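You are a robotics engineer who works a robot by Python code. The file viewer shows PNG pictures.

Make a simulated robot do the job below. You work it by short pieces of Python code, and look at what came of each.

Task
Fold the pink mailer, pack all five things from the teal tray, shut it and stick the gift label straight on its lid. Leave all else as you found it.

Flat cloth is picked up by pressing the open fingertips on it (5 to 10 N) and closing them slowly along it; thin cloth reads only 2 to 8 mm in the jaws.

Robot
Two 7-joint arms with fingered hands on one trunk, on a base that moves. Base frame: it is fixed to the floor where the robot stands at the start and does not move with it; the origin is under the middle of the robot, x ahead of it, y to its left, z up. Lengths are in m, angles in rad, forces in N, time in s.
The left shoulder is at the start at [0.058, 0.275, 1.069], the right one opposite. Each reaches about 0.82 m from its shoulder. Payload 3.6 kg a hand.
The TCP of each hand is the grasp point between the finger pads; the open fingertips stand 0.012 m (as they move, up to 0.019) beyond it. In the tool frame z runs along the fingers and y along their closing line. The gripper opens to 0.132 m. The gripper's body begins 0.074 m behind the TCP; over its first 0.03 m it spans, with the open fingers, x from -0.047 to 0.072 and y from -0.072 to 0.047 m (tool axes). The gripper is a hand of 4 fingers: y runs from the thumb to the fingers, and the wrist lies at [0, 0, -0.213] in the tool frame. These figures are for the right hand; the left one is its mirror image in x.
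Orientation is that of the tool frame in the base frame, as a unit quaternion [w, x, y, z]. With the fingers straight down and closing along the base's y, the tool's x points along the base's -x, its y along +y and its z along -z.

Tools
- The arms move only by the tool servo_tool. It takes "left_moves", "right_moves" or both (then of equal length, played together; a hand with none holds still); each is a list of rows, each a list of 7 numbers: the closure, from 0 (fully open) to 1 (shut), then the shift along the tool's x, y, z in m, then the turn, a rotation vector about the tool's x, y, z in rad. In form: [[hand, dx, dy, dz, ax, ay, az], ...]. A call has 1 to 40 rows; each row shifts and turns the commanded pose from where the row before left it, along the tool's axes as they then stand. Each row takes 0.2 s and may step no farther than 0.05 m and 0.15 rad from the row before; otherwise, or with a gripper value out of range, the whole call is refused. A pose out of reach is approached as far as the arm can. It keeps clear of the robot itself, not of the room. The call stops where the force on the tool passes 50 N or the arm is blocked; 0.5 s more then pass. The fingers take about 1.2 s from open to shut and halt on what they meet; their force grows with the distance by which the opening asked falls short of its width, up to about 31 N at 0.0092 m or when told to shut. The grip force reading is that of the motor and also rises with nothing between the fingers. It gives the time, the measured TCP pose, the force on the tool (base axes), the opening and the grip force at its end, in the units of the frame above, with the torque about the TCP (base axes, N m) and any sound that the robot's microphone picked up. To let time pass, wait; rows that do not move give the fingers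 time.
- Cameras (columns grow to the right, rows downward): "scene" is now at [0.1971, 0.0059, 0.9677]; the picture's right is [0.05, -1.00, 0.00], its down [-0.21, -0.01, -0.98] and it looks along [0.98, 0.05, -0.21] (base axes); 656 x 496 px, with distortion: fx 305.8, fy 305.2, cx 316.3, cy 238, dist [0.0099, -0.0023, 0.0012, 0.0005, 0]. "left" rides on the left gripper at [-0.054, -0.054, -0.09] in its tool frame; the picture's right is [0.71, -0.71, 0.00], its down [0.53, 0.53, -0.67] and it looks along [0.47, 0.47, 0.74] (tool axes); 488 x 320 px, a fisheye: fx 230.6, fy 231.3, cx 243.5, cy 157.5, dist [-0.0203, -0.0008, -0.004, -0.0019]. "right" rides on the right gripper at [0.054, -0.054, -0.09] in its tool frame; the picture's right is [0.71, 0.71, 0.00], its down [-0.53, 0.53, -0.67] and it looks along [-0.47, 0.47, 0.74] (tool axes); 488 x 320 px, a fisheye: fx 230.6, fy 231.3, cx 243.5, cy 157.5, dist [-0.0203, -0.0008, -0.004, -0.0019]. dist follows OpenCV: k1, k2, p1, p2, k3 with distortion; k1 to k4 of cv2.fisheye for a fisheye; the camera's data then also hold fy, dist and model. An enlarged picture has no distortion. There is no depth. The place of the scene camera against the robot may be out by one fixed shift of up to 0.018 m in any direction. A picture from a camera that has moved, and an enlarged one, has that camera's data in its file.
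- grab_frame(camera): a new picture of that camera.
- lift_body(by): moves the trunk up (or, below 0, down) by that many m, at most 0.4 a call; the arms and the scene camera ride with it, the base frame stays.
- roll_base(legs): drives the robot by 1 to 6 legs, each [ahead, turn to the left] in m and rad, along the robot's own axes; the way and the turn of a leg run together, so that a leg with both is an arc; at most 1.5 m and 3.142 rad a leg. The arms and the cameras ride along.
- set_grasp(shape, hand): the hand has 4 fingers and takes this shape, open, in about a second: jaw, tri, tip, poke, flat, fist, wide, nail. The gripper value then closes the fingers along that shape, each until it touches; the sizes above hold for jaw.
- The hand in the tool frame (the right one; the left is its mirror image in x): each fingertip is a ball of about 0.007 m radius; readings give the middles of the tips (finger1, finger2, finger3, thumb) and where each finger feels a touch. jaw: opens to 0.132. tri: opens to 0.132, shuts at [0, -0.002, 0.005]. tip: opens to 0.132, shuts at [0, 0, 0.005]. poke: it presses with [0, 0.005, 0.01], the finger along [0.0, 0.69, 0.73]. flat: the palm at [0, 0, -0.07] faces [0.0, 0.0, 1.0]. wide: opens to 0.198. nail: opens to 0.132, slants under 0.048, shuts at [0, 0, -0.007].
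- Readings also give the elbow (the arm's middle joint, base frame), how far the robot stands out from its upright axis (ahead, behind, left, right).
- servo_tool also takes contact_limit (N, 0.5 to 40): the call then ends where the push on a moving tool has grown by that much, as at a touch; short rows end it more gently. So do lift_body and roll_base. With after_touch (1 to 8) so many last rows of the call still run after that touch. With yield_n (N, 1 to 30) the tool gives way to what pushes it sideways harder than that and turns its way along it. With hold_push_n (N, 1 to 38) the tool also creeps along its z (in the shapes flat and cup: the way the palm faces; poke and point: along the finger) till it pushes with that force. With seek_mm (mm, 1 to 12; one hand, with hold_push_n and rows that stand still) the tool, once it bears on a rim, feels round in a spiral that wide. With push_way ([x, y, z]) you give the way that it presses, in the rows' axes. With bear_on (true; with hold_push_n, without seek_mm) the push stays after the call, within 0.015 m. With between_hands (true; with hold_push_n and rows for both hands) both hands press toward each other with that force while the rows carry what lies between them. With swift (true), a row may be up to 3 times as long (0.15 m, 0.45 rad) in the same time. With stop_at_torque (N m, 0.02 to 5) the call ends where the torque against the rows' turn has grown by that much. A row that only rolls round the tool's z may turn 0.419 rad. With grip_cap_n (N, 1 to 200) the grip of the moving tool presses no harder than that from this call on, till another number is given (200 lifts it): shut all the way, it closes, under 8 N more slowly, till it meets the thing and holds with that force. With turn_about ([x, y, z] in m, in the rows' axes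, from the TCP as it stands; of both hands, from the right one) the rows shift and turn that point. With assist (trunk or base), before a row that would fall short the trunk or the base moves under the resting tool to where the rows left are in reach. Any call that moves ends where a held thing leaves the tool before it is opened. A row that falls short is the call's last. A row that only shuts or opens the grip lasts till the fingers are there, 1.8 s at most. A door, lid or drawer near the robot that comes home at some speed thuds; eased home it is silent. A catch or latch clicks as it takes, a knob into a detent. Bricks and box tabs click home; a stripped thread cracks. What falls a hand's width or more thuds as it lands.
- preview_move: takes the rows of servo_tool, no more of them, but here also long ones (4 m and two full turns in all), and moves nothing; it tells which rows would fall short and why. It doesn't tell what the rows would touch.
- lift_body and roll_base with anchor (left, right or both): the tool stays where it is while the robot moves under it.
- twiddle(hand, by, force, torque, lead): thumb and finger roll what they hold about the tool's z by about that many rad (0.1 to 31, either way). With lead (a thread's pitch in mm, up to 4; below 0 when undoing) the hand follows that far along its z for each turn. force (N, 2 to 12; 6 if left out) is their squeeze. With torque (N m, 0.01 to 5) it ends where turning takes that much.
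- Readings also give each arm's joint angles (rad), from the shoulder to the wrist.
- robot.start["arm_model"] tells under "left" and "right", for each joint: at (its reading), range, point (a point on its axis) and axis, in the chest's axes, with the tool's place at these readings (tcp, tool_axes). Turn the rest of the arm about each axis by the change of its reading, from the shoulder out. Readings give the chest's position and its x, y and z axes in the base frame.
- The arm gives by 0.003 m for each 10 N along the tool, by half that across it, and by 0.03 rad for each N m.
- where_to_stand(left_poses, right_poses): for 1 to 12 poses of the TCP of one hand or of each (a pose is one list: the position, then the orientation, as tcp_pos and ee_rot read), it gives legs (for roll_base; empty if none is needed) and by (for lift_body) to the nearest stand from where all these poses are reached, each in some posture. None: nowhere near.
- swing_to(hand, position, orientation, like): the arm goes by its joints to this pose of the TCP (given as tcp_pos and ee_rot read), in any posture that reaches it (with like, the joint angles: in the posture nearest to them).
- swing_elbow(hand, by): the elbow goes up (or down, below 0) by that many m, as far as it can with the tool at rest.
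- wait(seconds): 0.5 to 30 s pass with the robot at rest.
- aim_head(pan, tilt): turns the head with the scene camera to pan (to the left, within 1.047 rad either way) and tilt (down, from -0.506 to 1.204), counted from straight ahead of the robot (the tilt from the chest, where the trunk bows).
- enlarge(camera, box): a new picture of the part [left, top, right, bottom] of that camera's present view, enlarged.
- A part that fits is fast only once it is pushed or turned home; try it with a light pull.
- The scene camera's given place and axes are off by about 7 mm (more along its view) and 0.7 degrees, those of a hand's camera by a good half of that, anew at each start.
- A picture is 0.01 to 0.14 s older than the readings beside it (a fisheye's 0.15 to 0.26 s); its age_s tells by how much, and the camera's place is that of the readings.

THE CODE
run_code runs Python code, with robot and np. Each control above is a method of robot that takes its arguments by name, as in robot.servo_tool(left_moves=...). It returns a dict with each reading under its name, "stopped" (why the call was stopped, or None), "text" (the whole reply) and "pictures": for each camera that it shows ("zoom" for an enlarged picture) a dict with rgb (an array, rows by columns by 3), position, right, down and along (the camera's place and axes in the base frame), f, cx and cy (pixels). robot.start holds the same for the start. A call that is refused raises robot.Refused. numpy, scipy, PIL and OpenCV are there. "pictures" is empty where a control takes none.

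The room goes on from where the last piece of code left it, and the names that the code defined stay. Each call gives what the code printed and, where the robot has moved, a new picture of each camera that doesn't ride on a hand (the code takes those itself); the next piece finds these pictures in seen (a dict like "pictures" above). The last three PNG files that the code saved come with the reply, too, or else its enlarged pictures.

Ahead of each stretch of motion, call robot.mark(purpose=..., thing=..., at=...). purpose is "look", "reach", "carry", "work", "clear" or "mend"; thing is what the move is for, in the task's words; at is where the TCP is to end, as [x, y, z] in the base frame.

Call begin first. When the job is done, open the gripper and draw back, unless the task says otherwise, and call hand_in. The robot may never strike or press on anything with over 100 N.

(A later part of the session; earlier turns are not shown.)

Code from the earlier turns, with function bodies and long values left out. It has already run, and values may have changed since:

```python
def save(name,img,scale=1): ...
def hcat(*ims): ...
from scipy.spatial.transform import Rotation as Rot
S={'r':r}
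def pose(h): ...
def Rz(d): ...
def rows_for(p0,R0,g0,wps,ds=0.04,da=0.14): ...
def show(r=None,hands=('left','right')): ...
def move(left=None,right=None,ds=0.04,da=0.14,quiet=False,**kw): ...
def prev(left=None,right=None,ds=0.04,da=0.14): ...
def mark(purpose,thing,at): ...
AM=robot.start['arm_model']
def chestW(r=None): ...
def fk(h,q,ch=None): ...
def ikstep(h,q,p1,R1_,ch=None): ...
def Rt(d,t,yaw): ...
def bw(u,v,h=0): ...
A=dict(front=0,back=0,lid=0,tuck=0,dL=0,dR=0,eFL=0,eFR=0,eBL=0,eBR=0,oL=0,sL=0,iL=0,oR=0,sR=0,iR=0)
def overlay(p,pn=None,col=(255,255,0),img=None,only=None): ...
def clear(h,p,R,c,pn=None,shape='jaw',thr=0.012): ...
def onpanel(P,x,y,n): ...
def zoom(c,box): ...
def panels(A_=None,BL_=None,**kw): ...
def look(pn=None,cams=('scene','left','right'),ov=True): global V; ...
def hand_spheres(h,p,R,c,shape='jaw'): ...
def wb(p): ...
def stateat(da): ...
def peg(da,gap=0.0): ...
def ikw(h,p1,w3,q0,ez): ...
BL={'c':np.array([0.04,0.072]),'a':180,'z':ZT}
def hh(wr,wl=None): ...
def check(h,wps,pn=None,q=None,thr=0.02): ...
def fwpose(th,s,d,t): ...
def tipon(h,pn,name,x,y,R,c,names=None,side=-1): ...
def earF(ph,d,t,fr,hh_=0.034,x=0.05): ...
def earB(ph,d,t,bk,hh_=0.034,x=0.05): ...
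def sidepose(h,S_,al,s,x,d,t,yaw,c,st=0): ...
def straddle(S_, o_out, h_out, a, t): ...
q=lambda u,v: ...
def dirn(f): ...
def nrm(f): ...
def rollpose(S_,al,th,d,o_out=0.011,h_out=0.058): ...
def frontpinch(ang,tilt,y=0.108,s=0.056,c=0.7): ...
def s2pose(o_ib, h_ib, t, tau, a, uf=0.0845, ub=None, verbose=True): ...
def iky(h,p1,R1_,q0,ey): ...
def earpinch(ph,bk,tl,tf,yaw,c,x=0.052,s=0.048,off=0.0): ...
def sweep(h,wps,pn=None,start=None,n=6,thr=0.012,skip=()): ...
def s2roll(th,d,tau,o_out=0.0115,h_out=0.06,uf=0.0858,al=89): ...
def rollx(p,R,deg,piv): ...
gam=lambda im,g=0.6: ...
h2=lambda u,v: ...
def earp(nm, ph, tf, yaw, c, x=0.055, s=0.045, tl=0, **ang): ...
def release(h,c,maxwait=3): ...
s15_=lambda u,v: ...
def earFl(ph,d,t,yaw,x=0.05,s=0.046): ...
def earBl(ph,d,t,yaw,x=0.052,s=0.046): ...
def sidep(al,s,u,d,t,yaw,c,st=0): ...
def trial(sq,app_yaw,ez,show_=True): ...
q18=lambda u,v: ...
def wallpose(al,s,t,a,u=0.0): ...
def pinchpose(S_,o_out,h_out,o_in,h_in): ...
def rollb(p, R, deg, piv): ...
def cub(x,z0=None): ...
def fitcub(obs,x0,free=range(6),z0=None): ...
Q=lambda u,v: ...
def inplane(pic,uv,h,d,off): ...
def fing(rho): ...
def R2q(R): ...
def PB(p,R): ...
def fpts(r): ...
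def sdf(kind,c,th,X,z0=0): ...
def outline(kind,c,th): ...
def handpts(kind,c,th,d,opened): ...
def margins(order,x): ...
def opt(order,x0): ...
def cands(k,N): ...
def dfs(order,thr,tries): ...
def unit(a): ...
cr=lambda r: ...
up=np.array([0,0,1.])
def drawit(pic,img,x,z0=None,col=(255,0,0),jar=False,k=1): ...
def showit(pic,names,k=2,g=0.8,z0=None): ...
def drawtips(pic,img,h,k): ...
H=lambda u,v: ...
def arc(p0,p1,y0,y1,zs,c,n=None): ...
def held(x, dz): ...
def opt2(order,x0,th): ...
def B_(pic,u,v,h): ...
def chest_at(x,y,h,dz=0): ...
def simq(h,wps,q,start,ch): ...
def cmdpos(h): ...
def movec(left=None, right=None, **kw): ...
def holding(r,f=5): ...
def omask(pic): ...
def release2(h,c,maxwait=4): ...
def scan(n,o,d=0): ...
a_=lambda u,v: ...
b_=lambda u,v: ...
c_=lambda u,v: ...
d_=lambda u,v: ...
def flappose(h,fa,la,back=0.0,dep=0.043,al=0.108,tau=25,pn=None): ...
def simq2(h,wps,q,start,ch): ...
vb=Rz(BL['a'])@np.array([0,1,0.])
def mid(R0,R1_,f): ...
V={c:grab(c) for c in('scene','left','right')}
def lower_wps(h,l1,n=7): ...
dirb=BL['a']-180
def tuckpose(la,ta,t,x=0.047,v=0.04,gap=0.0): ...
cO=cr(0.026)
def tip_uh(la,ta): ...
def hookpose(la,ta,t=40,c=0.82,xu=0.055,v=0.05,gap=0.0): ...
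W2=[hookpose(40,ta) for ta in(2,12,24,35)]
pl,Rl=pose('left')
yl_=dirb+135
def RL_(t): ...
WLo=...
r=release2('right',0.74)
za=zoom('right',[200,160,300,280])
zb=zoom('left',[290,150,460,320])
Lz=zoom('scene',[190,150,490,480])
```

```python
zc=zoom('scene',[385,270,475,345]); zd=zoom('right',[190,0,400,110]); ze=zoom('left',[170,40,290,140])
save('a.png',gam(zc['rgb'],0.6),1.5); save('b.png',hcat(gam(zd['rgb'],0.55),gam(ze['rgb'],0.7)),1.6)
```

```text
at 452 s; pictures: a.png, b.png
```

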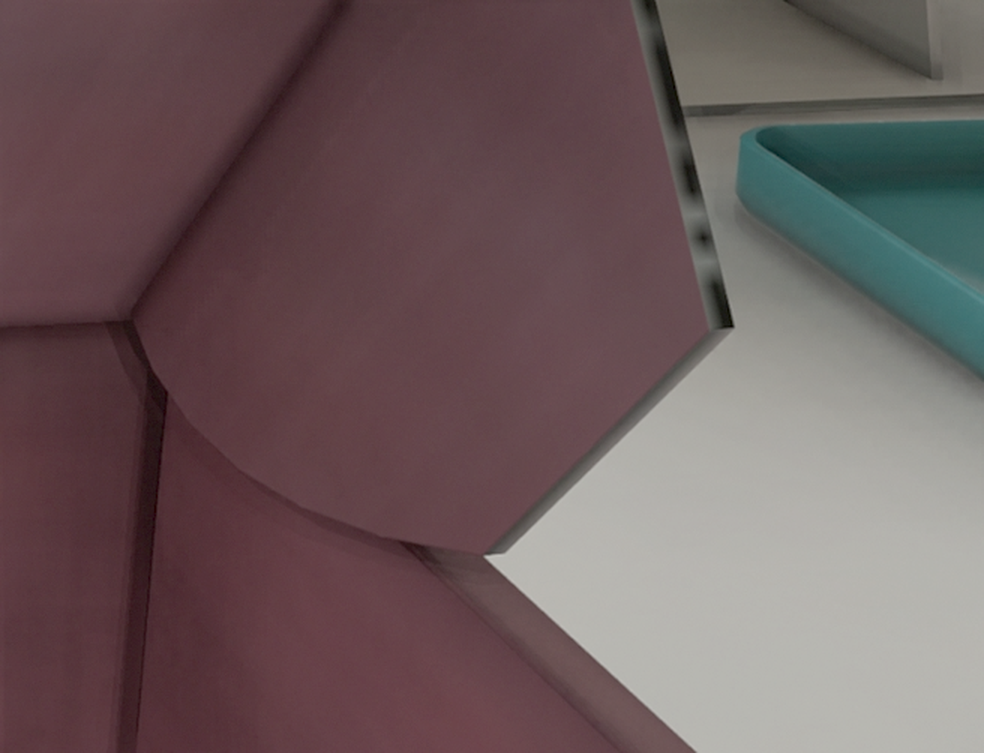

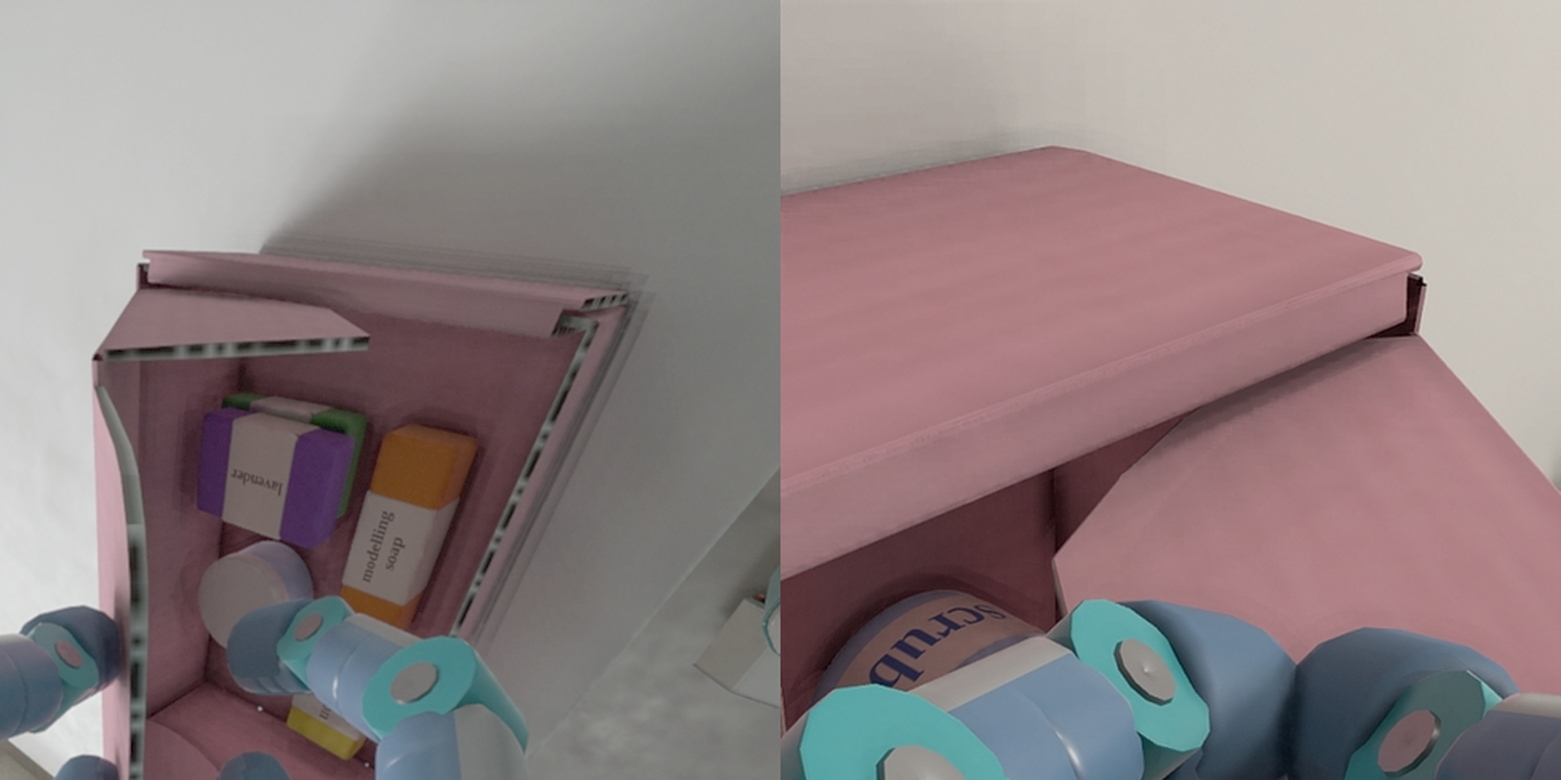

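```python
r=movec(right=[hookpose(40,14,c=0.74,gap=0.003)+(2,),hookpose(40,4,c=0.74,gap=0.005)+(2,)]); show(r,('left',))
A.update(tuck=3,lid=42); look(panels())
def wrench(la,ta,k,roll=0.0,out=0.0,rr=0.026,psi=22,xc=0.036,vc=0.082):
    P=panels(lid=la,tuck=ta)['tuck']; M=P[0][:3,:3]; xh,n=M[:,0],M[:,2]; inw=vb; s=np.sign(M[:,1]@vb); ps=np.radians(psi)
    z=-np.sin(ps)*xh+np.cos(ps)*inw; e=np.cos(ps)*xh+np.sin(ps)*inw
    a=np.arcsin(0.0085/rr)+np.radians(roll); d=np.cos(a)*e-np.sin(a)*n   # toward the finger on the outer face near the tip
    d2=np.cross(z,d); R=np.c_[d,d2,z]@Rz(90*k)
    return onpanel(P,xc,-vc*s,-0.0015)-z*(0.005+out),R,cr(rr)
pl,Rl=pose('left')
for k in range(4):
    w=wrench(42,3,k,26,0.035); print(k,'turn',np.degrees(np.linalg.norm(Rot.from_matrix(Rl.T@w[1]).as_rotvec())).round(),'housing',(w[1]@np.array([-1,-1,0])/2**.5).round(2))
```

```text
t 453.0 stopped: None
right p [ 0.0938 -0.0821  1.0599] z [ 0.63  0.09 -0.77] y [-0.64  0.62 -0.45] F [ 0.7 -0.3  0.6] gap 0.0337 gf 0.0 elb [-0.01 -0.39  1.18] q [ 1.39  0.92 -1.    2.28 -2.13  1.73  2.31]
  > left_touch: [[-0.0067, 0.002, 0.0045], [-0.0014, 0.0038, 0.0066], [0.0048, -0.0019, 0.0068], [0.0017, -0.0045, 0.0032]]
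  > right joints allow a turn about the tool's z of: [0.873, -5.585]
  > stops so far: 1
t 453.0 stopped: None
left p [0.0951 0.0781 0.955 ] z [ 0.79  0.13 -0.6 ] y [-0.28 -0.79 -0.54] F [0.1 1.3 1.4] gap 0.0045 gf 12.9 elb [-0.06  0.33  1.16] q [ 1.56  0.38 -1.54  1.93 -2.56  1.68  2.8 ]
  > left_touch: [[-0.0067, 0.002, 0.0045], [-0.0014, 0.0038, 0.0066], [0.0048, -0.0019, 0.0068], [0.0017, -0.0045, 0.0032]]
  > right joints allow a turn about the tool's z of: [0.873, -5.585]
  > stops so far: 1
0 turn 70.0 housing [ 0.55  0.46 -0.7 ]
1 turn 105.0 housing [0.75 0.11 0.66]
2 turn 176.0 housing [-0.55 -0.46  0.7 ]
3 turn 113.0 housing [-0.75 -0.11 -0.66]
at 453 s; pictures: scene, a.png, b.png
```

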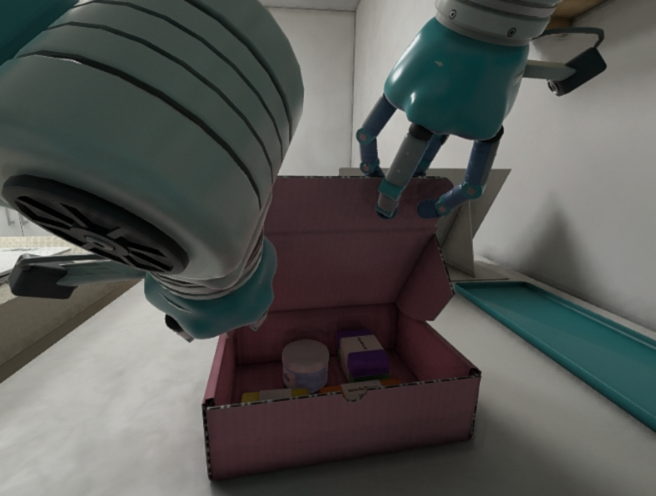

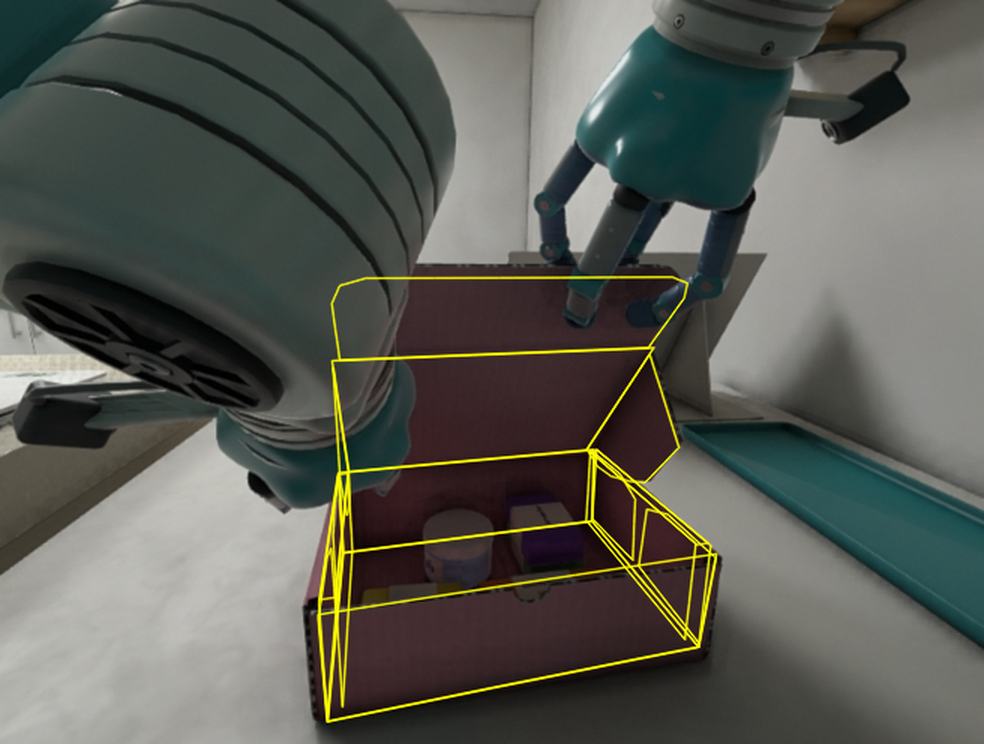

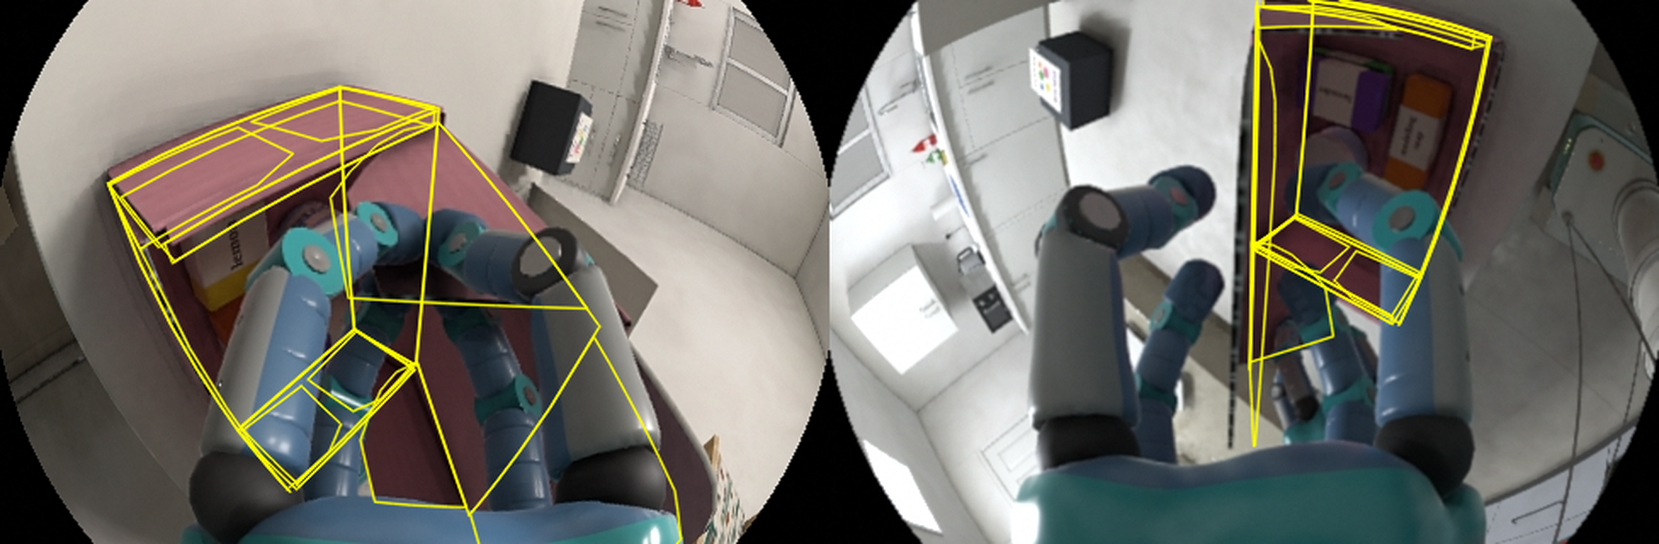

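```python
BL['c']=bw(0.003,-0.001,0)[:2].copy(); A.update(lid=39,tuck=1,dR=93,dL=85)
for k in(0,1,3):
    w0=wrench(39,1,k,24,0.04); w1=wrench(39,1,k,24,0.0)
    WA=[(pl-Rl[:,2]*0.028,Rl,cO),(pl-Rl[:,2]*0.026-vb*0.04+up*0.015,mid(Rl,w0[1],0.35),cO),(w0[0]-vb*0.012-up*0.01,mid(Rl,w0[1],0.85),cO),w0,w1]
    WB=[wrench(39,1,k,0)]+[wrench(39+ta*0.1,ta,k,0) for ta in(12,24,36,48,58)]
    q_,s_=simq2('left',WA,np.array(S['r']['left_joint angles']),(pl,Rl),None); print(k,s_); print('  ',simq2('left',WB,q_,w1[:2],None)[1])
k=0; w0=wrench(39,1,k,24,0.04); w1=wrench(39,1,k,24,0.0)
WA=[(pl-Rl[:,2]*0.028,Rl,cO),(pl-Rl[:,2]*0.026-vb*0.04+up*0.015,mid(Rl,w0[1],0.35),cO),(w0[0]-vb*0.012-up*0.01,mid(Rl,w0[1],0.85),cO),w0,w1]
sweep('left',WA,start=(pl,Rl,cO),thr=0.015)
for ta in(1,12,24,36,48,58,68):
    w=wrench(39+ta*0.1,ta,k,0); print(ta,clear('left',*w,panels(lid=39+ta*0.1,tuck=ta),thr=0.015),hh(hookpose(39+ta*0.1,ta,c=0.74,gap=0.003),w))
```

```text
0 y 0.33..0.52 z 1.17..1.24 err 0.000 margin 0.18(j7) |j6|min 0.05 end [ 1.57  0.94 -1.62  1.93 -2.22 -0.05  2.32]
   y 0.48..0.50 z 0.98..1.21 err 0.000 margin 0.00(j5) |j6|min 0.04 end [ 0.7   0.71 -0.97  1.99 -2.86  0.07  0.86]
1 y 0.23..0.53 z 1.17..1.42 err 0.157 margin 0.00(j5) |j6|min 0.03 end [ 1.54  0.94 -1.59  1.93 -2.77 -0.03  1.29]
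   y 0.48..0.50 z 0.98..1.20 err 0.000 margin 0.00(j5) |j6|min 0.03 end [ 0.7   0.71 -0.97  1.99 -2.86  0.07 -0.71]
3 y 0.33..0.51 z 1.04..1.17 err 0.000 margin 0.00(j7) |j6|min 0.63 end [ 0.94  0.71 -0.79  1.92 -1.7   0.63  3.  ]
   y 0.47..0.48 z 0.97..1.04 err 0.000 margin 0.14(j7) |j6|min 0.08 end [ 0.68  0.69 -0.94  1.99 -2.53  0.08  2.08]
  leg 0 [0.073 0.074 0.972] [(8, 'dR-/f1tip')]
  leg 1 [0.069 0.114 0.986] [(2, 'dR+/f3tip')]
  leg 2 [0.075 0.105 1.051] [(10, 'tuck+/f3tip')]
  leg 3 [0.077 0.093 1.061] [(14, 'tuck-/f3tip')]
  leg 4 [0.091 0.058 1.049] [(9, 'tuck+/f1tip')]
1 ['lid+/f1 6', 'tuck+/f1tip -0', 'dR+/f1 11'] Rf3/Lf3tip 82
12 ['lid+/f1 7', 'tuck+/f1tip -1', 'dR+/f1 10'] Rf3/Lf3tip 82
24 ['lid+/f1 7', 'tuck+/f1tip -0', 'dR+/f1 8'] Rf3/Lf3tip 82
36 ['lid+/f1 7', 'tuck+/f1tip -1', 'dR+/f1 5'] Rf3/Lf3tip 83
48 ['lid+/f1 7', 'tuck+/f1tip -0', 'dR+/f1 2'] Rf3/Lf3tip 83
58 ['lid+/f1 7', 'tuck+/f1tip -1', 'dR+/f1 -0'] Rf3/Lf3tip 83
68 ['lid+/f1 6', 'tuck+/f1tip -1', 'dR+/f1 -3'] Rf3/Lf3tip 84
at 453 s; pictures: none, as the robot has not moved
```

```python
import inspect
look(panels())
show(S['r'],('left','right'))
print(np.array(AM['left']['range']), np.array(AM['right']['range']))
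```

```text
t 453.0 stopped: None
left p [0.0951 0.0781 0.955 ] z [ 0.79  0.13 -0.6 ] y [-0.28 -0.79 -0.54] F [0.1 1.3 1.4] gap 0.0045 gf 12.9 elb [-0.06  0.33  1.16] q [ 1.56  0.38 -1.54  1.93 -2.56  1.68  2.8 ]
right p [ 0.0938 -0.0821  1.0599] z [ 0.63  0.09 -0.77] y [-0.64  0.62 -0.45] F [ 0.7 -0.3  0.6] gap 0.0337 gf 0.0 elb [-0.01 -0.39  1.18] q [ 1.39  0.92 -1.    2.28 -2.13  1.73  2.31]
  > left_touch: [[-0.0067, 0.002, 0.0045], [-0.0014, 0.0038, 0.0066], [0.0048, -0.0019, 0.0068], [0.0017, -0.0045, 0.0032]]
  > right joints allow a turn about the tool's z of: [0.873, -5.585]
  > stops so far: 1
[[-1.1519  2.9671]
 [-0.4014  2.5656]
 [-2.5656  2.5656]
 [ 0.0349  2.5133]
 [-2.8623  2.8623]
 [-2.0071  2.0071]
 [-3.002   3.002 ]] [[-1.1519  2.9671]
 [-0.4014  2.5656]
 [-2.5656  2.5656]
 [ 0.0349  2.5133]
 [-2.8623  2.8623]
 [-2.0071  2.0071]
 [-3.002   3.002 ]]
at 453 s; pictures: a.png, b.png
```

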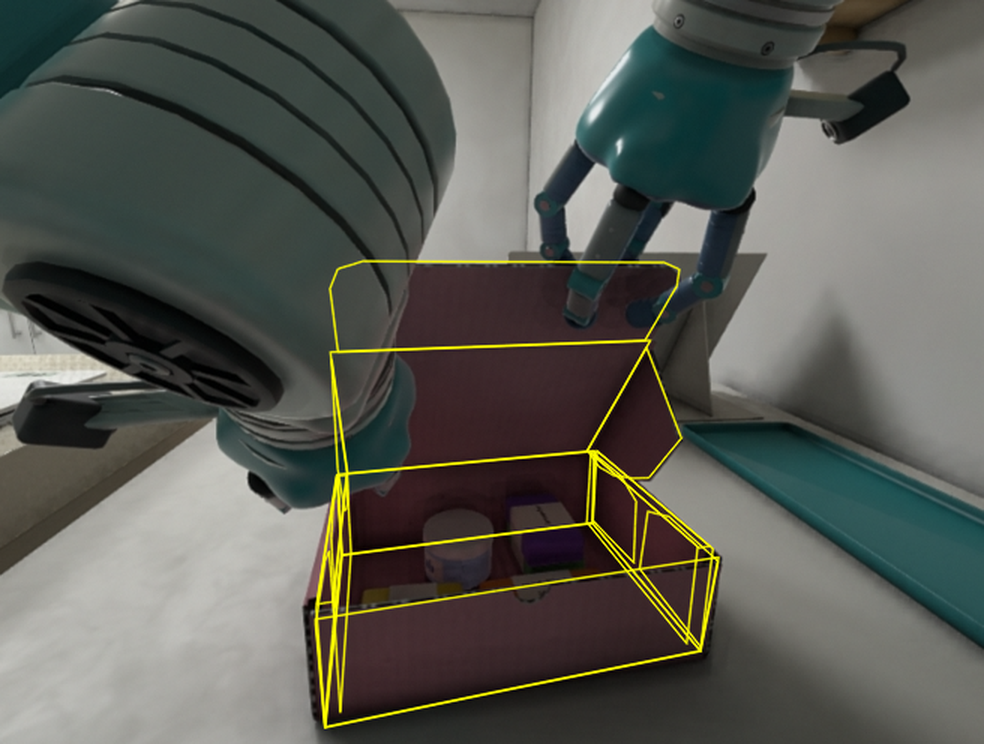

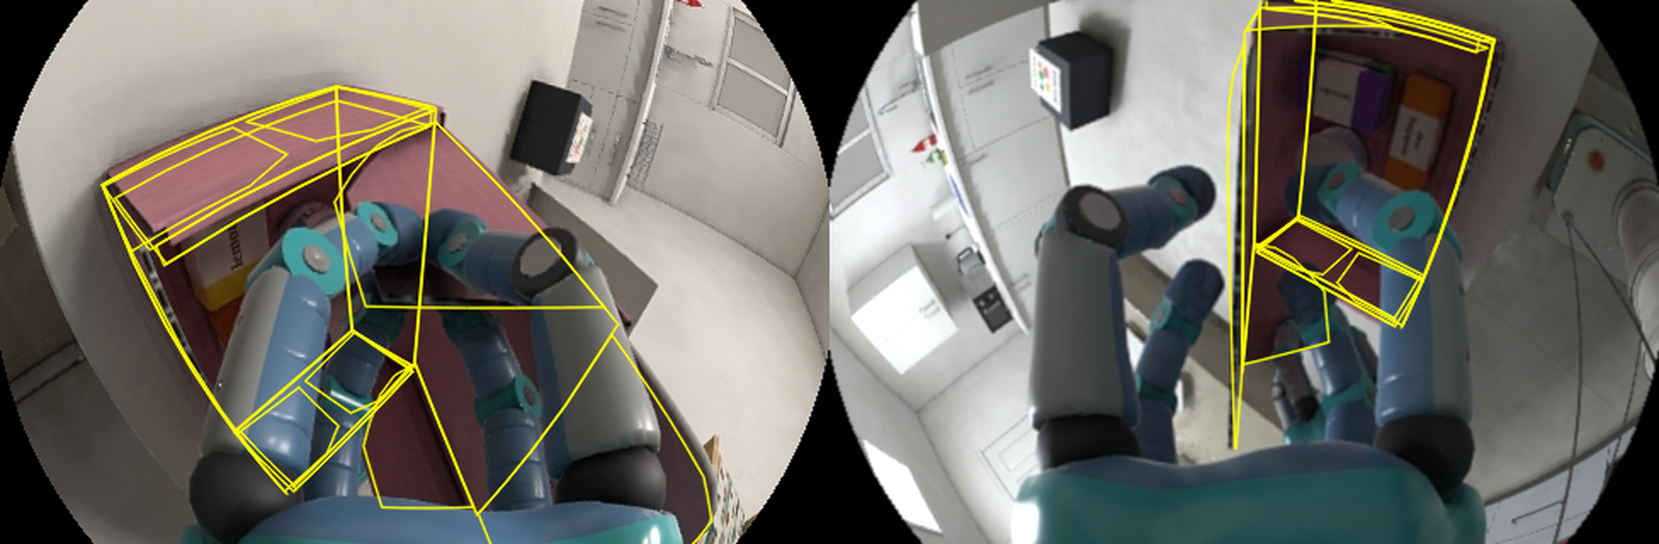

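```python
ch=chestW(); q0=np.array(S['r']['left_joint angles']); pl,Rl=pose('left')
print(ch[0], fk('left',q0,ch)[2].round(3))
print([ (np.round(w[0],3),np.round(w[1][:,2],2),round(w[2],2)) for w in WA])
for k in range(4):
    w=wrench(39,1,k,24,0.04); print(k,'rot from now %.0f'%np.degrees(Rot.from_matrix(Rl.T@w[1]).magnitude()), w[0].round(3), w[1][:,2].round(2),'cam dir',(w[1]@np.array([-1,-1,0])/2**.5).round(2))
print('cam now',(Rl@np.array([-1,-1,0])/2**.5).round(2))
def trace(h,wps,q,start,ch):
    p,R=start
    for i,w in enumerate(wps):
        for row in rows_for(p,R,0,[w]):
            p=p+R@np.array(row[1:4]); R=R@Rot.from_rotvec(row[4:]).as_matrix()
            q,e=ikstep(h,q,p,R,ch); pts=fk(h,q,ch)[2]; fa=pts[5]-pts[3]; fa/=np.linalg.norm(fa)
            print(i,q.round(2),'elb',pts[3].round(2),'fa',fa.round(2),'z',R[:,2].round(2),'e %.3f'%e)
    return q
q=trace('left',WA,q0,(pl,Rl),ch)
```

```text
[-0.3708  0.0134  1.1527] [[-0.38   0.229  1.154]
 [-0.367  0.293  1.172]
 [-0.275  0.312  1.17 ]
 [-0.056  0.33   1.159]
 [-0.043  0.238  1.133]
 [-0.075  0.051  1.084]
 [-0.031  0.058  1.052]]
[(array([0.073, 0.074, 0.972]), array([ 0.79,  0.13, -0.6 ]), 0.71), (array([0.069, 0.114, 0.986]), array([ 0.75, -0.29, -0.6 ]), 0.71), (array([0.075, 0.105, 1.051]), array([ 0.47, -0.79, -0.4 ]), 0.71), (array([0.077, 0.093, 1.061]), array([ 0.35, -0.89, -0.3 ]), 0.71), (array([0.091, 0.058, 1.049]), array([ 0.35, -0.89, -0.3 ]), 0.71)]
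0 rot from now 70 [0.077 0.093 1.061] [ 0.35 -0.89 -0.3 ] cam dir [ 0.51  0.45 -0.73]
1 rot from now 104 [0.077 0.093 1.061] [ 0.35 -0.89 -0.3 ] cam dir [0.78 0.1  0.62]
2 rot from now 175 [0.077 0.093 1.061] [ 0.35 -0.89 -0.3 ] cam dir [-0.51 -0.45  0.73]
3 rot from now 114 [0.077 0.093 1.061] [ 0.35 -0.89 -0.3 ] cam dir [-0.78 -0.1  -0.62]
cam now [-0.19  0.98 -0.03]
0 [ 1.58  0.37 -1.52  2.   -2.52  1.75  2.83] elb [-0.06  0.33  1.17] fa [-0.14 -0.96 -0.23] z [ 0.79  0.13 -0.6 ] e 0.000
1 [ 1.55  0.48 -1.5   2.09 -2.56  1.65  2.81] elb [-0.06  0.36  1.17] fa [-0.12 -0.97 -0.22] z [ 0.79  0.03 -0.61] e 0.000
1 [ 1.52  0.59 -1.49  2.17 -2.6   1.52  2.79] elb [-0.07  0.39  1.17] fa [-0.09 -0.97 -0.21] z [ 0.79 -0.08 -0.61] e 0.000
1 [ 1.49  0.7  -1.48  2.23 -2.63  1.38  2.76] elb [-0.08  0.43  1.17] fa [-0.04 -0.98 -0.2 ] z [ 0.77 -0.19 -0.61] e 0.000
1 [ 1.45  0.81 -1.46  2.27 -2.65  1.21  2.72] elb [-0.1   0.46  1.17] fa [ 0.04 -0.98 -0.2 ] z [ 0.75 -0.29 -0.6 ] e 0.000
2 [ 1.43  0.89 -1.43  2.28 -2.63  1.03  2.68] elb [-0.12  0.48  1.17] fa [ 0.12 -0.98 -0.18] z [ 0.71 -0.4  -0.58] e 0.000
2 [ 1.42  0.96 -1.41  2.26 -2.59  0.84  2.63] elb [-0.13  0.5   1.18] fa [ 0.21 -0.96 -0.18] z [ 0.66 -0.51 -0.55] e 0.000
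2 [ 1.42  1.02 -1.4   2.23 -2.53  0.64  2.57] elb [-0.14  0.51  1.18] fa [ 0.29 -0.94 -0.18] z [ 0.61 -0.61 -0.51] e 0.000
2 [ 1.43  1.07 -1.42  2.18 -2.45  0.44  2.49] elb [-0.15  0.52  1.19] fa [ 0.37 -0.9  -0.2 ] z [ 0.54 -0.7  -0.46] e 0.000
2 [ 1.5   1.1  -1.5   2.12 -2.33  0.22  2.41] elb [-0.16  0.52  1.21] fa [ 0.45 -0.86 -0.25] z [ 0.47 -0.79 -0.4 ] e 0.000
3 [ 1.56  1.09 -1.6   2.07 -2.27  0.05  2.36] elb [-0.15  0.51  1.22] fa [ 0.48 -0.82 -0.31] z [ 0.41 -0.84 -0.35] e 0.000
3 [ 1.64  1.06 -1.72  2.01 -2.24 -0.13  2.37] elb [-0.15  0.51  1.24] fa [ 0.51 -0.77 -0.38] z [ 0.35 -0.89 -0.3 ] e 0.000
4 [ 1.57  0.94 -1.62  1.93 -2.22 -0.05  2.32] elb [-0.12  0.48  1.21] fa [ 0.47 -0.82 -0.34] z [ 0.35 -0.89 -0.3 ] e 0.000
at 453 s; pictures: none, as the robot has not moved
```

```python
def wpath(psi,vc,k=0,tend=48,rr=0.026):
    kw=dict(psi=psi,vc=vc,rr=rr)
    w3=wrench(39,1,k,24,0.04,**kw)
    app=[(pl-Rl[:,2]*0.032,Rl,cO),(pl-Rl[:,2]*0.032+np.array([-0.008,0.045,0.015]),mid(Rl,w3[1],0.35),cO),(w3[0]+np.array([-0.004,0.015,-0.012]),mid(Rl,w3[1],0.8),cO),w3,wrench(39,1,k,24,0,**kw)]
    fold=[wrench(39,1,k,0,0,**kw)]+[wrench(39,t,k,0,0,**kw) for t in np.linspace(1,tend,5)[1:]]
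    return app,fold
for psi,vc in((0,0.086),(10,0.085),(22,0.082),(35,0.078),(45,0.074)):
    app,fold=wpath(psi,vc)
    q,t=simq2('left',app,q0,(pl,Rl),ch); print(psi,'app',t)
    q,t=simq2('left',fold,q,app[-1][:2],ch); print('    fold',t)
app,fold=wpath(22,0.082); q,t=simq2('left',app,q0,(pl,Rl),ch); trace('left',fold,q,app[-1][:2],ch)
```

```text
0 app y 0.32..0.53 z 1.14..1.17 err 0.000 margin 0.10(j5) |j6|min 0.03 end [ 1.31  0.86 -1.48  1.68 -2.7  -0.54  2.65]
    fold y 0.48..0.49 z 1.10..1.13 err 0.000 margin 0.00(j5) |j6|min 0.49 end [ 1.19  0.84 -1.38  1.71 -2.86 -0.5   1.47]
10 app y 0.32..0.53 z 1.17..1.20 err 0.000 margin 0.16(j5) |j6|min 0.03 end [ 1.46  0.92 -1.6   1.81 -2.51 -0.34  2.53]
    fold y 0.49..0.50 z 1.08..1.17 err 0.000 margin 0.00(j5) |j6|min 0.19 end [ 1.06  0.86 -1.25  1.87 -2.86 -0.2   1.41]
22 app y 0.32..0.52 z 1.17..1.24 err 0.000 margin 0.17(j7) |j6|min 0.06 end [ 1.57  0.94 -1.63  1.93 -2.16 -0.06  2.27]
    fold y 0.48..0.50 z 1.03..1.21 err 0.000 margin 0.00(j5) |j6|min 0.04 end [ 0.88  0.79 -1.05  2.03 -2.86  0.17  1.29]
35 app y 0.32..0.51 z 1.17..1.22 err 0.000 margin 0.17(j7) |j6|min 0.37 end [ 1.49  0.91 -1.4   2.02 -2.15  0.4   2.27]
    fold y 0.44..0.49 z 0.94..1.22 err 0.000 margin 0.00(j5) |j6|min 0.32 end [ 0.61  0.54 -0.79  2.14 -2.86  0.58  0.98]
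45 app y 0.32..0.49 z 1.17..1.21 err 0.000 margin 0.17(j7) |j6|min 0.70 end [ 1.5   0.83 -1.3   2.04 -2.17  0.7   2.32]
    fold y 0.27..0.46 z 0.85..1.22 err 0.000 margin 0.00(j5) |j6|min 0.62 end [ 0.24 -0.05 -0.48  2.17 -2.86  0.9   0.27]
0 [ 1.57  0.94 -1.62  1.93 -2.23 -0.05  2.2 ] elb [-0.12  0.48  1.21] fa [ 0.47 -0.82 -0.33] z [ 0.35 -0.89 -0.3 ] e 0.000
0 [ 1.56  0.94 -1.62  1.93 -2.3  -0.05  2.13] elb [-0.12  0.48  1.21] fa [ 0.47 -0.82 -0.33] z [ 0.35 -0.89 -0.3 ] e 0.000
0 [ 1.55  0.94 -1.61  1.93 -2.37 -0.04  2.05] elb [-0.12  0.48  1.21] fa [ 0.47 -0.82 -0.33] z [ 0.35 -0.89 -0.3 ] e 0.000
1 [ 1.44  0.94 -1.49  1.96 -2.44  0.04  1.96] elb [-0.12  0.49  1.18] fa [ 0.45 -0.85 -0.26] z [ 0.38 -0.88 -0.28] e 0.000
1 [ 1.34  0.93 -1.4   1.99 -2.52  0.1   1.89] elb [-0.13  0.5   1.15] fa [ 0.44 -0.88 -0.2 ] z [ 0.41 -0.88 -0.25] e 0.000
2 [ 1.25  0.92 -1.32  2.01 -2.62  0.14  1.83] elb [-0.13  0.5   1.13] fa [ 0.43 -0.89 -0.15] z [ 0.43 -0.87 -0.22] e 0.000
2 [ 1.17  0.9  -1.26  2.03 -2.71  0.17  1.77] elb [-0.14  0.5   1.11] fa [ 0.43 -0.9  -0.11] z [ 0.45 -0.87 -0.19] e 0.000
3 [ 1.1   0.88 -1.21  2.04 -2.81  0.19  1.71] elb [-0.15  0.5   1.09] fa [ 0.43 -0.9  -0.08] z [ 0.47 -0.87 -0.15] e 0.000
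3 [ 1.03  0.85 -1.16  2.04 -2.86  0.19  1.61] elb [-0.15  0.5   1.07] fa [ 0.43 -0.9  -0.04] z [ 0.49 -0.87 -0.12] e 0.000
4 [ 0.95  0.82 -1.1   2.04 -2.86  0.19  1.44] elb [-0.16  0.5   1.05] fa [ 0.45 -0.89 -0.01] z [ 0.5  -0.86 -0.08] e 0.000
4 [ 0.88  0.79 -1.05  2.03 -2.86  0.17  1.29] elb [-0.17  0.49  1.03] fa [ 0.47 -0.88  0.02] z [ 0.5  -0.86 -0.04] e 0.000
at 453 s; pictures: none, as the robot has not moved
```

```python
KW=dict(psi=12,vc=0.085)
def wr(ta,roll=0,out=0,la=39): return wrench(la,ta,0,roll,out,**KW)
w3=wr(1,24,0.04)
app=[(pl-Rl[:,2]*0.034+np.array([0,0.004,0]),Rl,cO),(pl-Rl[:,2]*0.036+np.array([-0.008,0.048,0.015]),mid(Rl,w3[1],0.3),cO),(w3[0]+np.array([-0.006,0.018,-0.012]),mid(Rl,w3[1],0.75),cO),w3]
ins=[wr(1,24,0)]
sweep('left',app+ins,start=(pl,Rl,cO),n=10)
q,t=simq2('left',app+ins,q0,(pl,Rl),ch); print(t)
fold=[wr(1)]+[wr(t) for t in (12,24,36,48)]
q,t=simq2('left',fold,q,ins[0][:2],ch); print(t)
for t in (1,24,36,48,55):
    w=wr(t); hk=hookpose(39,t,c=0.74,gap=0.003)
    print(t,clear('left',*w,panels(lid=39,tuck=t)),'|',clear('right',*hk,panels(lid=39,tuck=t)),hh(hk,w),hk[0].round(3))
prev(left=app+ins+fold)
# side view of hook stages
import cv2
def side(stages,fn='c.png'):
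    ims=[]
    for la,ta,hs in stages:
        im=np.full((420,420,3),255,np.uint8); s=1400
        f=lambda x:(int(280-wb(x)[0]*s+(-20)),int(400-wb(x)[2]*s))
        pn=panels(lid=la,tuck=ta)
        for k in('base','front','back','lid','tuck','dR','oR'):
            M,poly=pn[k]; X=[onpanel(pn[k],a,b,0) for a,b in poly]
            cv2.polylines(im,[np.array([f(x) for x in X])],True,(200,0,100) if k in('lid','tuck','front') else (200,170,190),2 if k in('lid','tuck','front') else 1)
        for h,w in hs:
            X,rad,N=hand_spheres(h,*w[:3])
            for x,r_,n in zip(X,rad,N): cv2.circle(im,f(x),int(r_*s),(0,0,200) if h=='right' else (0,140,0),1)
        cv2.putText(im,'%d %d'%(la,ta),(330,20),0,0.6,(0,0,0),1); ims.append(im)
    while len(ims)%4: ims.append(np.full((420,420,3),255,np.uint8))
    save(fn,np.vstack([np.hstack(ims[i:i+4]) for i in range(0,len(ims),4)]),1)
side([(la,ta,[('right',hookpose(la,ta,c=0.74))]) for la,ta in((39,1),(39,24),(40,48),(41,62),(43,77),(47,91),(53,99),(64,107))])
```

```text
leg 0 [0.068 0.078 0.975] [(9, 'dR-/f1tip')]
  leg 1 [0.059 0.121 0.991] [(6, 'dR+/f3tip')]
  leg 2 [0.074 0.117 1.043] []
  leg 3 [0.08  0.099 1.055] []
  leg 4 [0.091 0.061 1.048] [(9, 'tuck+/f1tip')]
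y 0.33..0.53 z 1.17..1.21 err 0.000 margin 0.17(j7) |j6|min 0.01 end [ 1.5   0.92 -1.63  1.83 -2.42 -0.3   2.47]
y 0.49..0.50 z 1.07..1.19 err 0.000 margin 0.00(j5) |j6|min 0.13 end [ 1.03  0.86 -1.22  1.9  -2.86 -0.14  1.39]
1 ['lid+/f1 4', 'tuck+/f1tip -0', 'dR-/f1 6'] | ['tuck-/f3tip 3'] Rf3/Lf3tip 88 [ 0.093 -0.08   1.062]
24 ['lid+/f1 4', 'tuck+/f1tip -0', 'dR-/f1 2'] | ['tuck-/f3tip 3'] Rf3/Lf3tip 89 [ 0.075 -0.083  1.049]
36 ['lid+/f1 4', 'tuck+/f1tip -0', 'dR-/f1 -0'] | ['tuck-/f3tip 3'] Rf3/Lf3tip 89 [ 0.068 -0.084  1.04 ]
48 ['lid+/f1 4', 'tuck+/f1tip -1', 'dR-/f1 -2'] | ['tuck-/f3tip 3'] Rf3/Lf3tip 90 [ 0.063 -0.085  1.029]
55 ['lid+/f1 3', 'tuck+/f1tip -0', 'dR-/f1 -3'] | ['tuck-/f3tip 3'] Rf3/Lf3tip 90 [ 0.061 -0.085  1.023]
24 rows: every row is in reach
left fingertips at the last pose, as now bent (base frame): [[1.153, 0.277, 1.021], [1.161, 0.284, 1.018], [1.163, 0.287, 1.028], [1.156, 0.279, 1.031]]
at 453 s; pictures: scene, c.png
```

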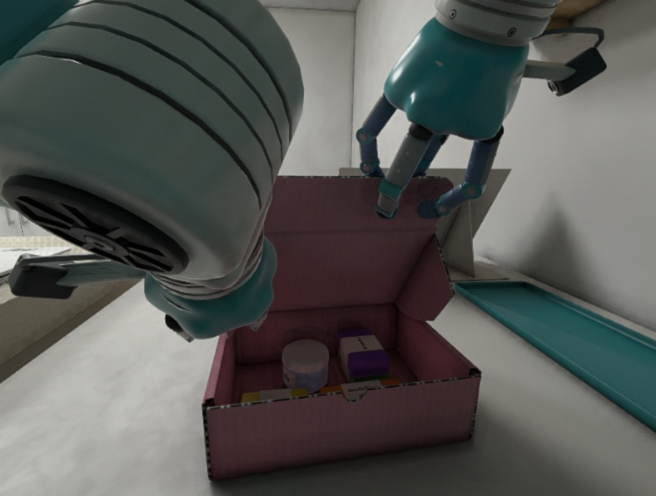

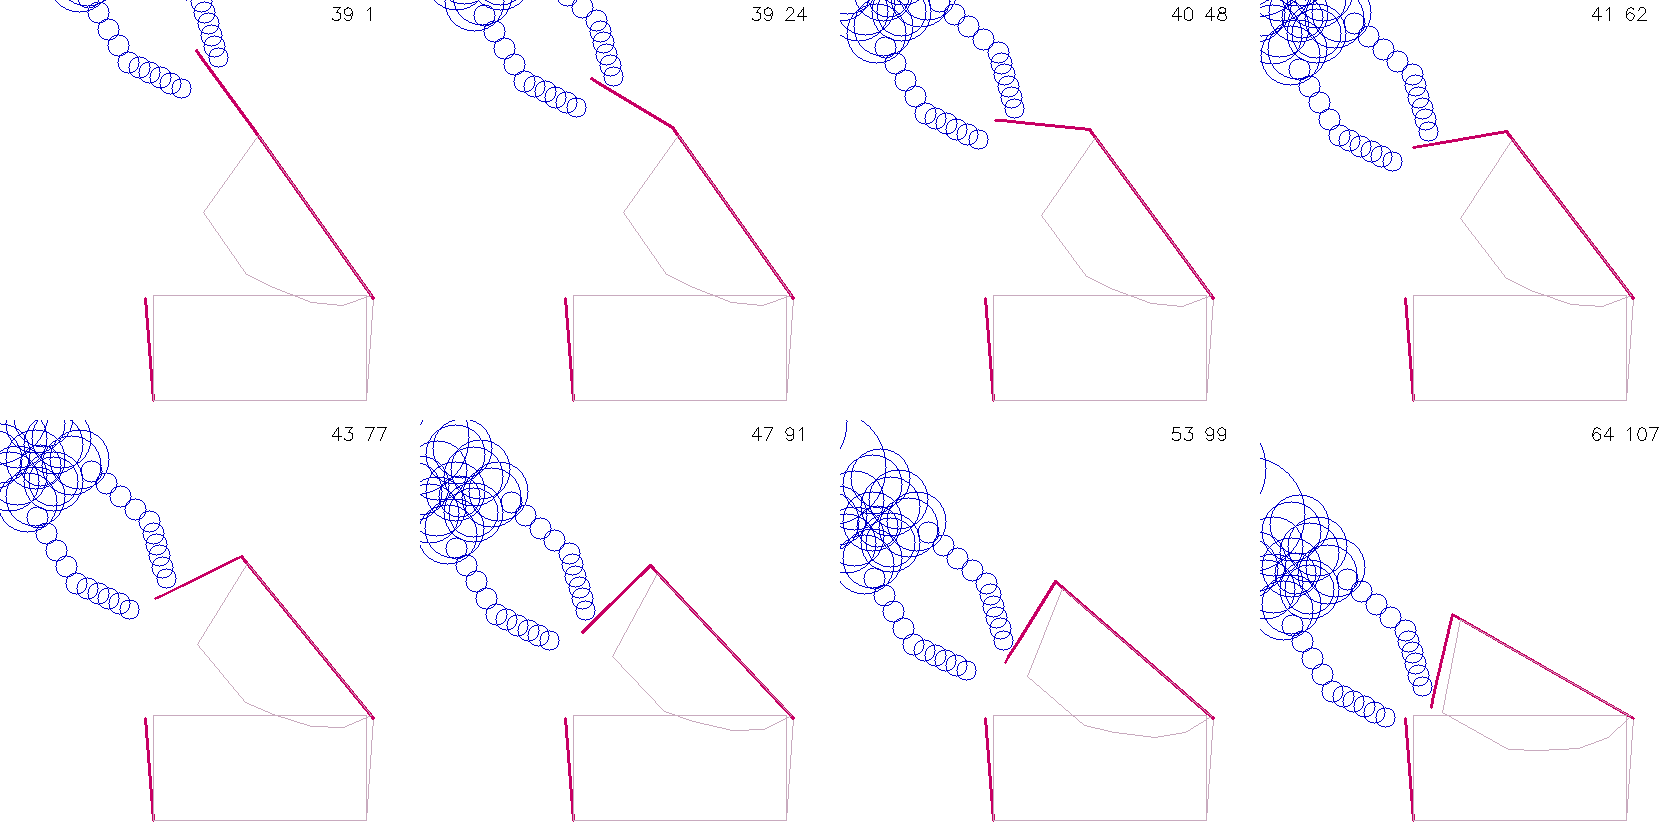

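```python
KW=dict(psi=17,vc=0.084,rr=0.024,xc=0.0385); cW=cr(0.024)
w3=wr(1,24,0.04)
app=[(pl-Rl[:,2]*0.036+np.array([0,0.004,0]),Rl,cW),(pl-Rl[:,2]*0.039+np.array([-0.009,0.048,0.015]),mid(Rl,w3[1],0.3),cW),(w3[0]+np.array([-0.006,0.018,-0.012]),mid(Rl,w3[1],0.75),cW),w3]
ins=[wr(1,24,0)]; fold=[wr(1)]+[wr(t) for t in (12,24,34,44)]
sweep('left',app+ins,start=(pl,Rl,cW),n=10)
q,t=simq2('left',app+ins,q0,(pl,Rl),ch); print(t)
q,t=simq2('left',fold,q,ins[0][:2],ch); print(t)
ok=True
for t in (1,24,44):
    c_=clear('left',*wr(t),panels(lid=39,tuck=t)); print(t,c_)
    ok&=all(int(s.rsplit(' ',1)[1])>=0 for s in c_ if s.startswith('dR'))
r=prev(left=app+ins+fold); ok&='every row is in reach' in r['text']
if ok:
    mark('reach','tuck flap of the mailer lid',w3[0])
    release2('left',cW)
    r=move(left=app,contact_limit=None) if False else move(left=app)
    look(panels())
```

```text
leg 0 [0.067 0.077 0.976] [(7, 'dR-/f1tip')]
  leg 1 [0.055 0.121 0.993] [(8, 'dR+/f3tip')]
  leg 2 [0.071 0.114 1.048] []
  leg 3 [0.077 0.096 1.06 ] []
  leg 4 [0.089 0.06  1.051] [(8, 'tuck+/f2tip')]
y 0.33..0.53 z 1.17..1.23 err 0.000 margin 0.17(j7) |j6|min 0.07 end [ 1.57  0.94 -1.67  1.89 -2.24 -0.2   2.36]
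y 0.48..0.50 z 1.06..1.21 err 0.000 margin 0.00(j5) |j6|min 0.01 end [ 0.99  0.85 -1.16  1.98 -2.86  0.03  1.47]
1 ['lid+/f1 8', 'tuck+/f1tip -0']
24 ['lid+/f1 9', 'tuck+/f1tip -0', 'dR-/f1 9']
44 ['lid+/f1 9', 'tuck+/f1tip -0', 'dR-/f1 4']
24 rows: every row is in reach
left fingertips at the last pose, as now bent (base frame): [[1.155, 0.279, 1.023], [1.162, 0.287, 1.021], [1.163, 0.289, 1.031], [1.157, 0.281, 1.034]]
released left [0.024 0.024 0.024 0.023] want 0.024 gf 0.0 waits 0 None None
t 458.2 stopped: None
left p [0.076  0.0962 1.06  ] z [ 0.31 -0.92 -0.23] y [-0.93 -0.35  0.12] F [-0.4 -0.6 -0.5] gap 0.0351 gf 0.0 elb [-0.14  0.5   1.25] q [ 1.72  1.04 -1.88  1.97 -2.06 -0.34  2.22]
  > right_touch: [-, -, [-0.0191, 0.0043, 0.0052], -]
  > left joints allow a turn about the tool's z of: [5.934, -0.873]
  > stops so far: 1
at 458 s; pictures: scene, a.png, b.png
```

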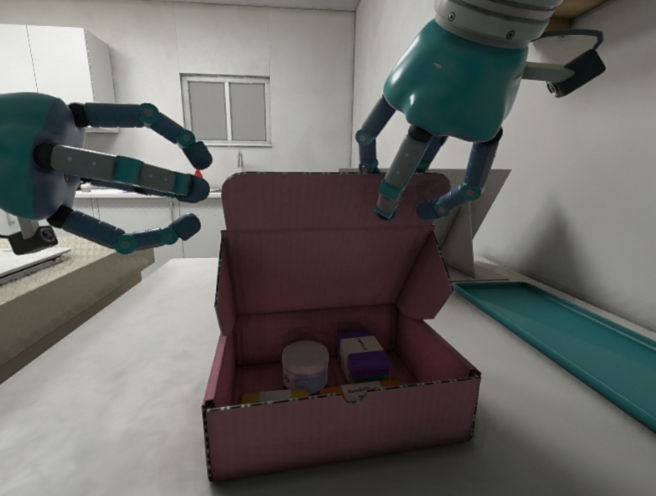

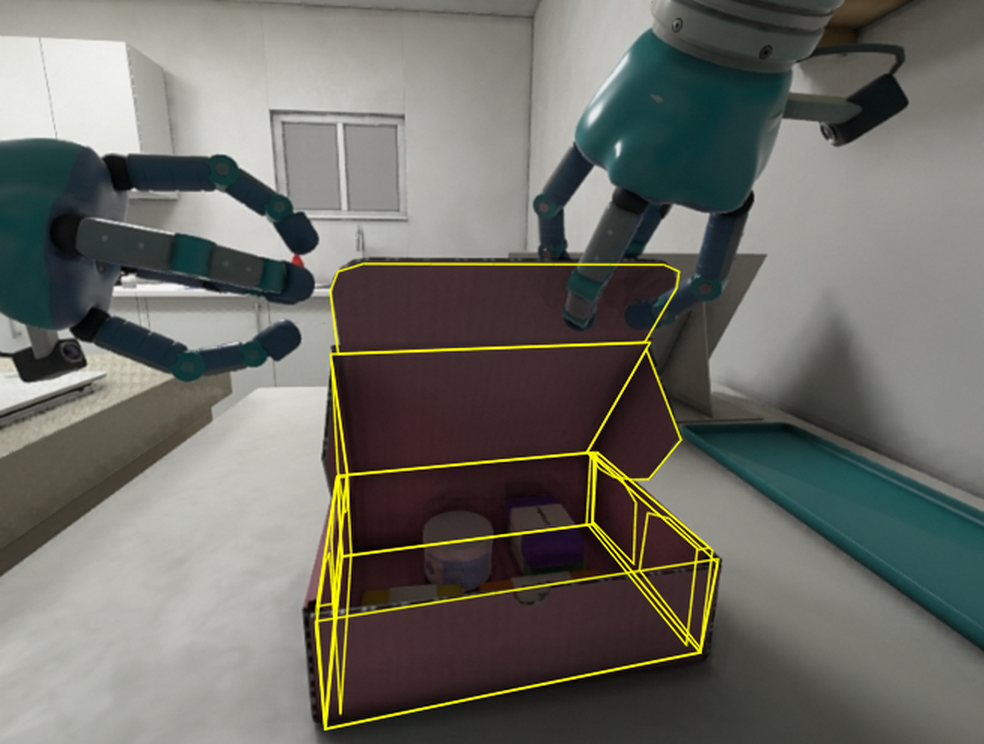

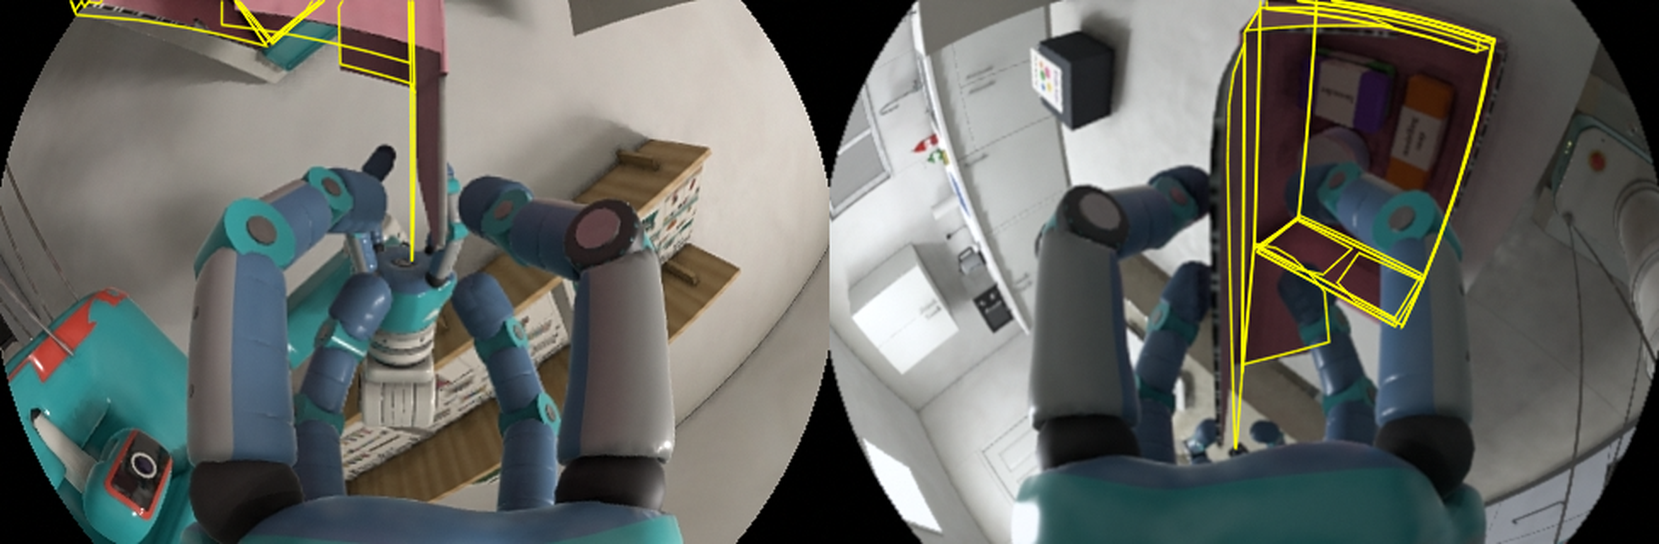

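```python
z1=zoom('scene',[190,210,290,350]); z2=zoom('scene',[380,210,480,350])
save('a.png',hcat(gam(z1['rgb']),gam(z2['rgb'])),1)
print(z1['rgb'].shape)
save('b.png',hcat(*[overlay(V[c],panels(lid=37,tuck=1)) for c in('left','right')]),1.7)
save('c.png',gam(V['left']['rgb']),3)
```

```text
(502, 656, 3)
at 458 s; pictures: a.png, b.png, c.png
```

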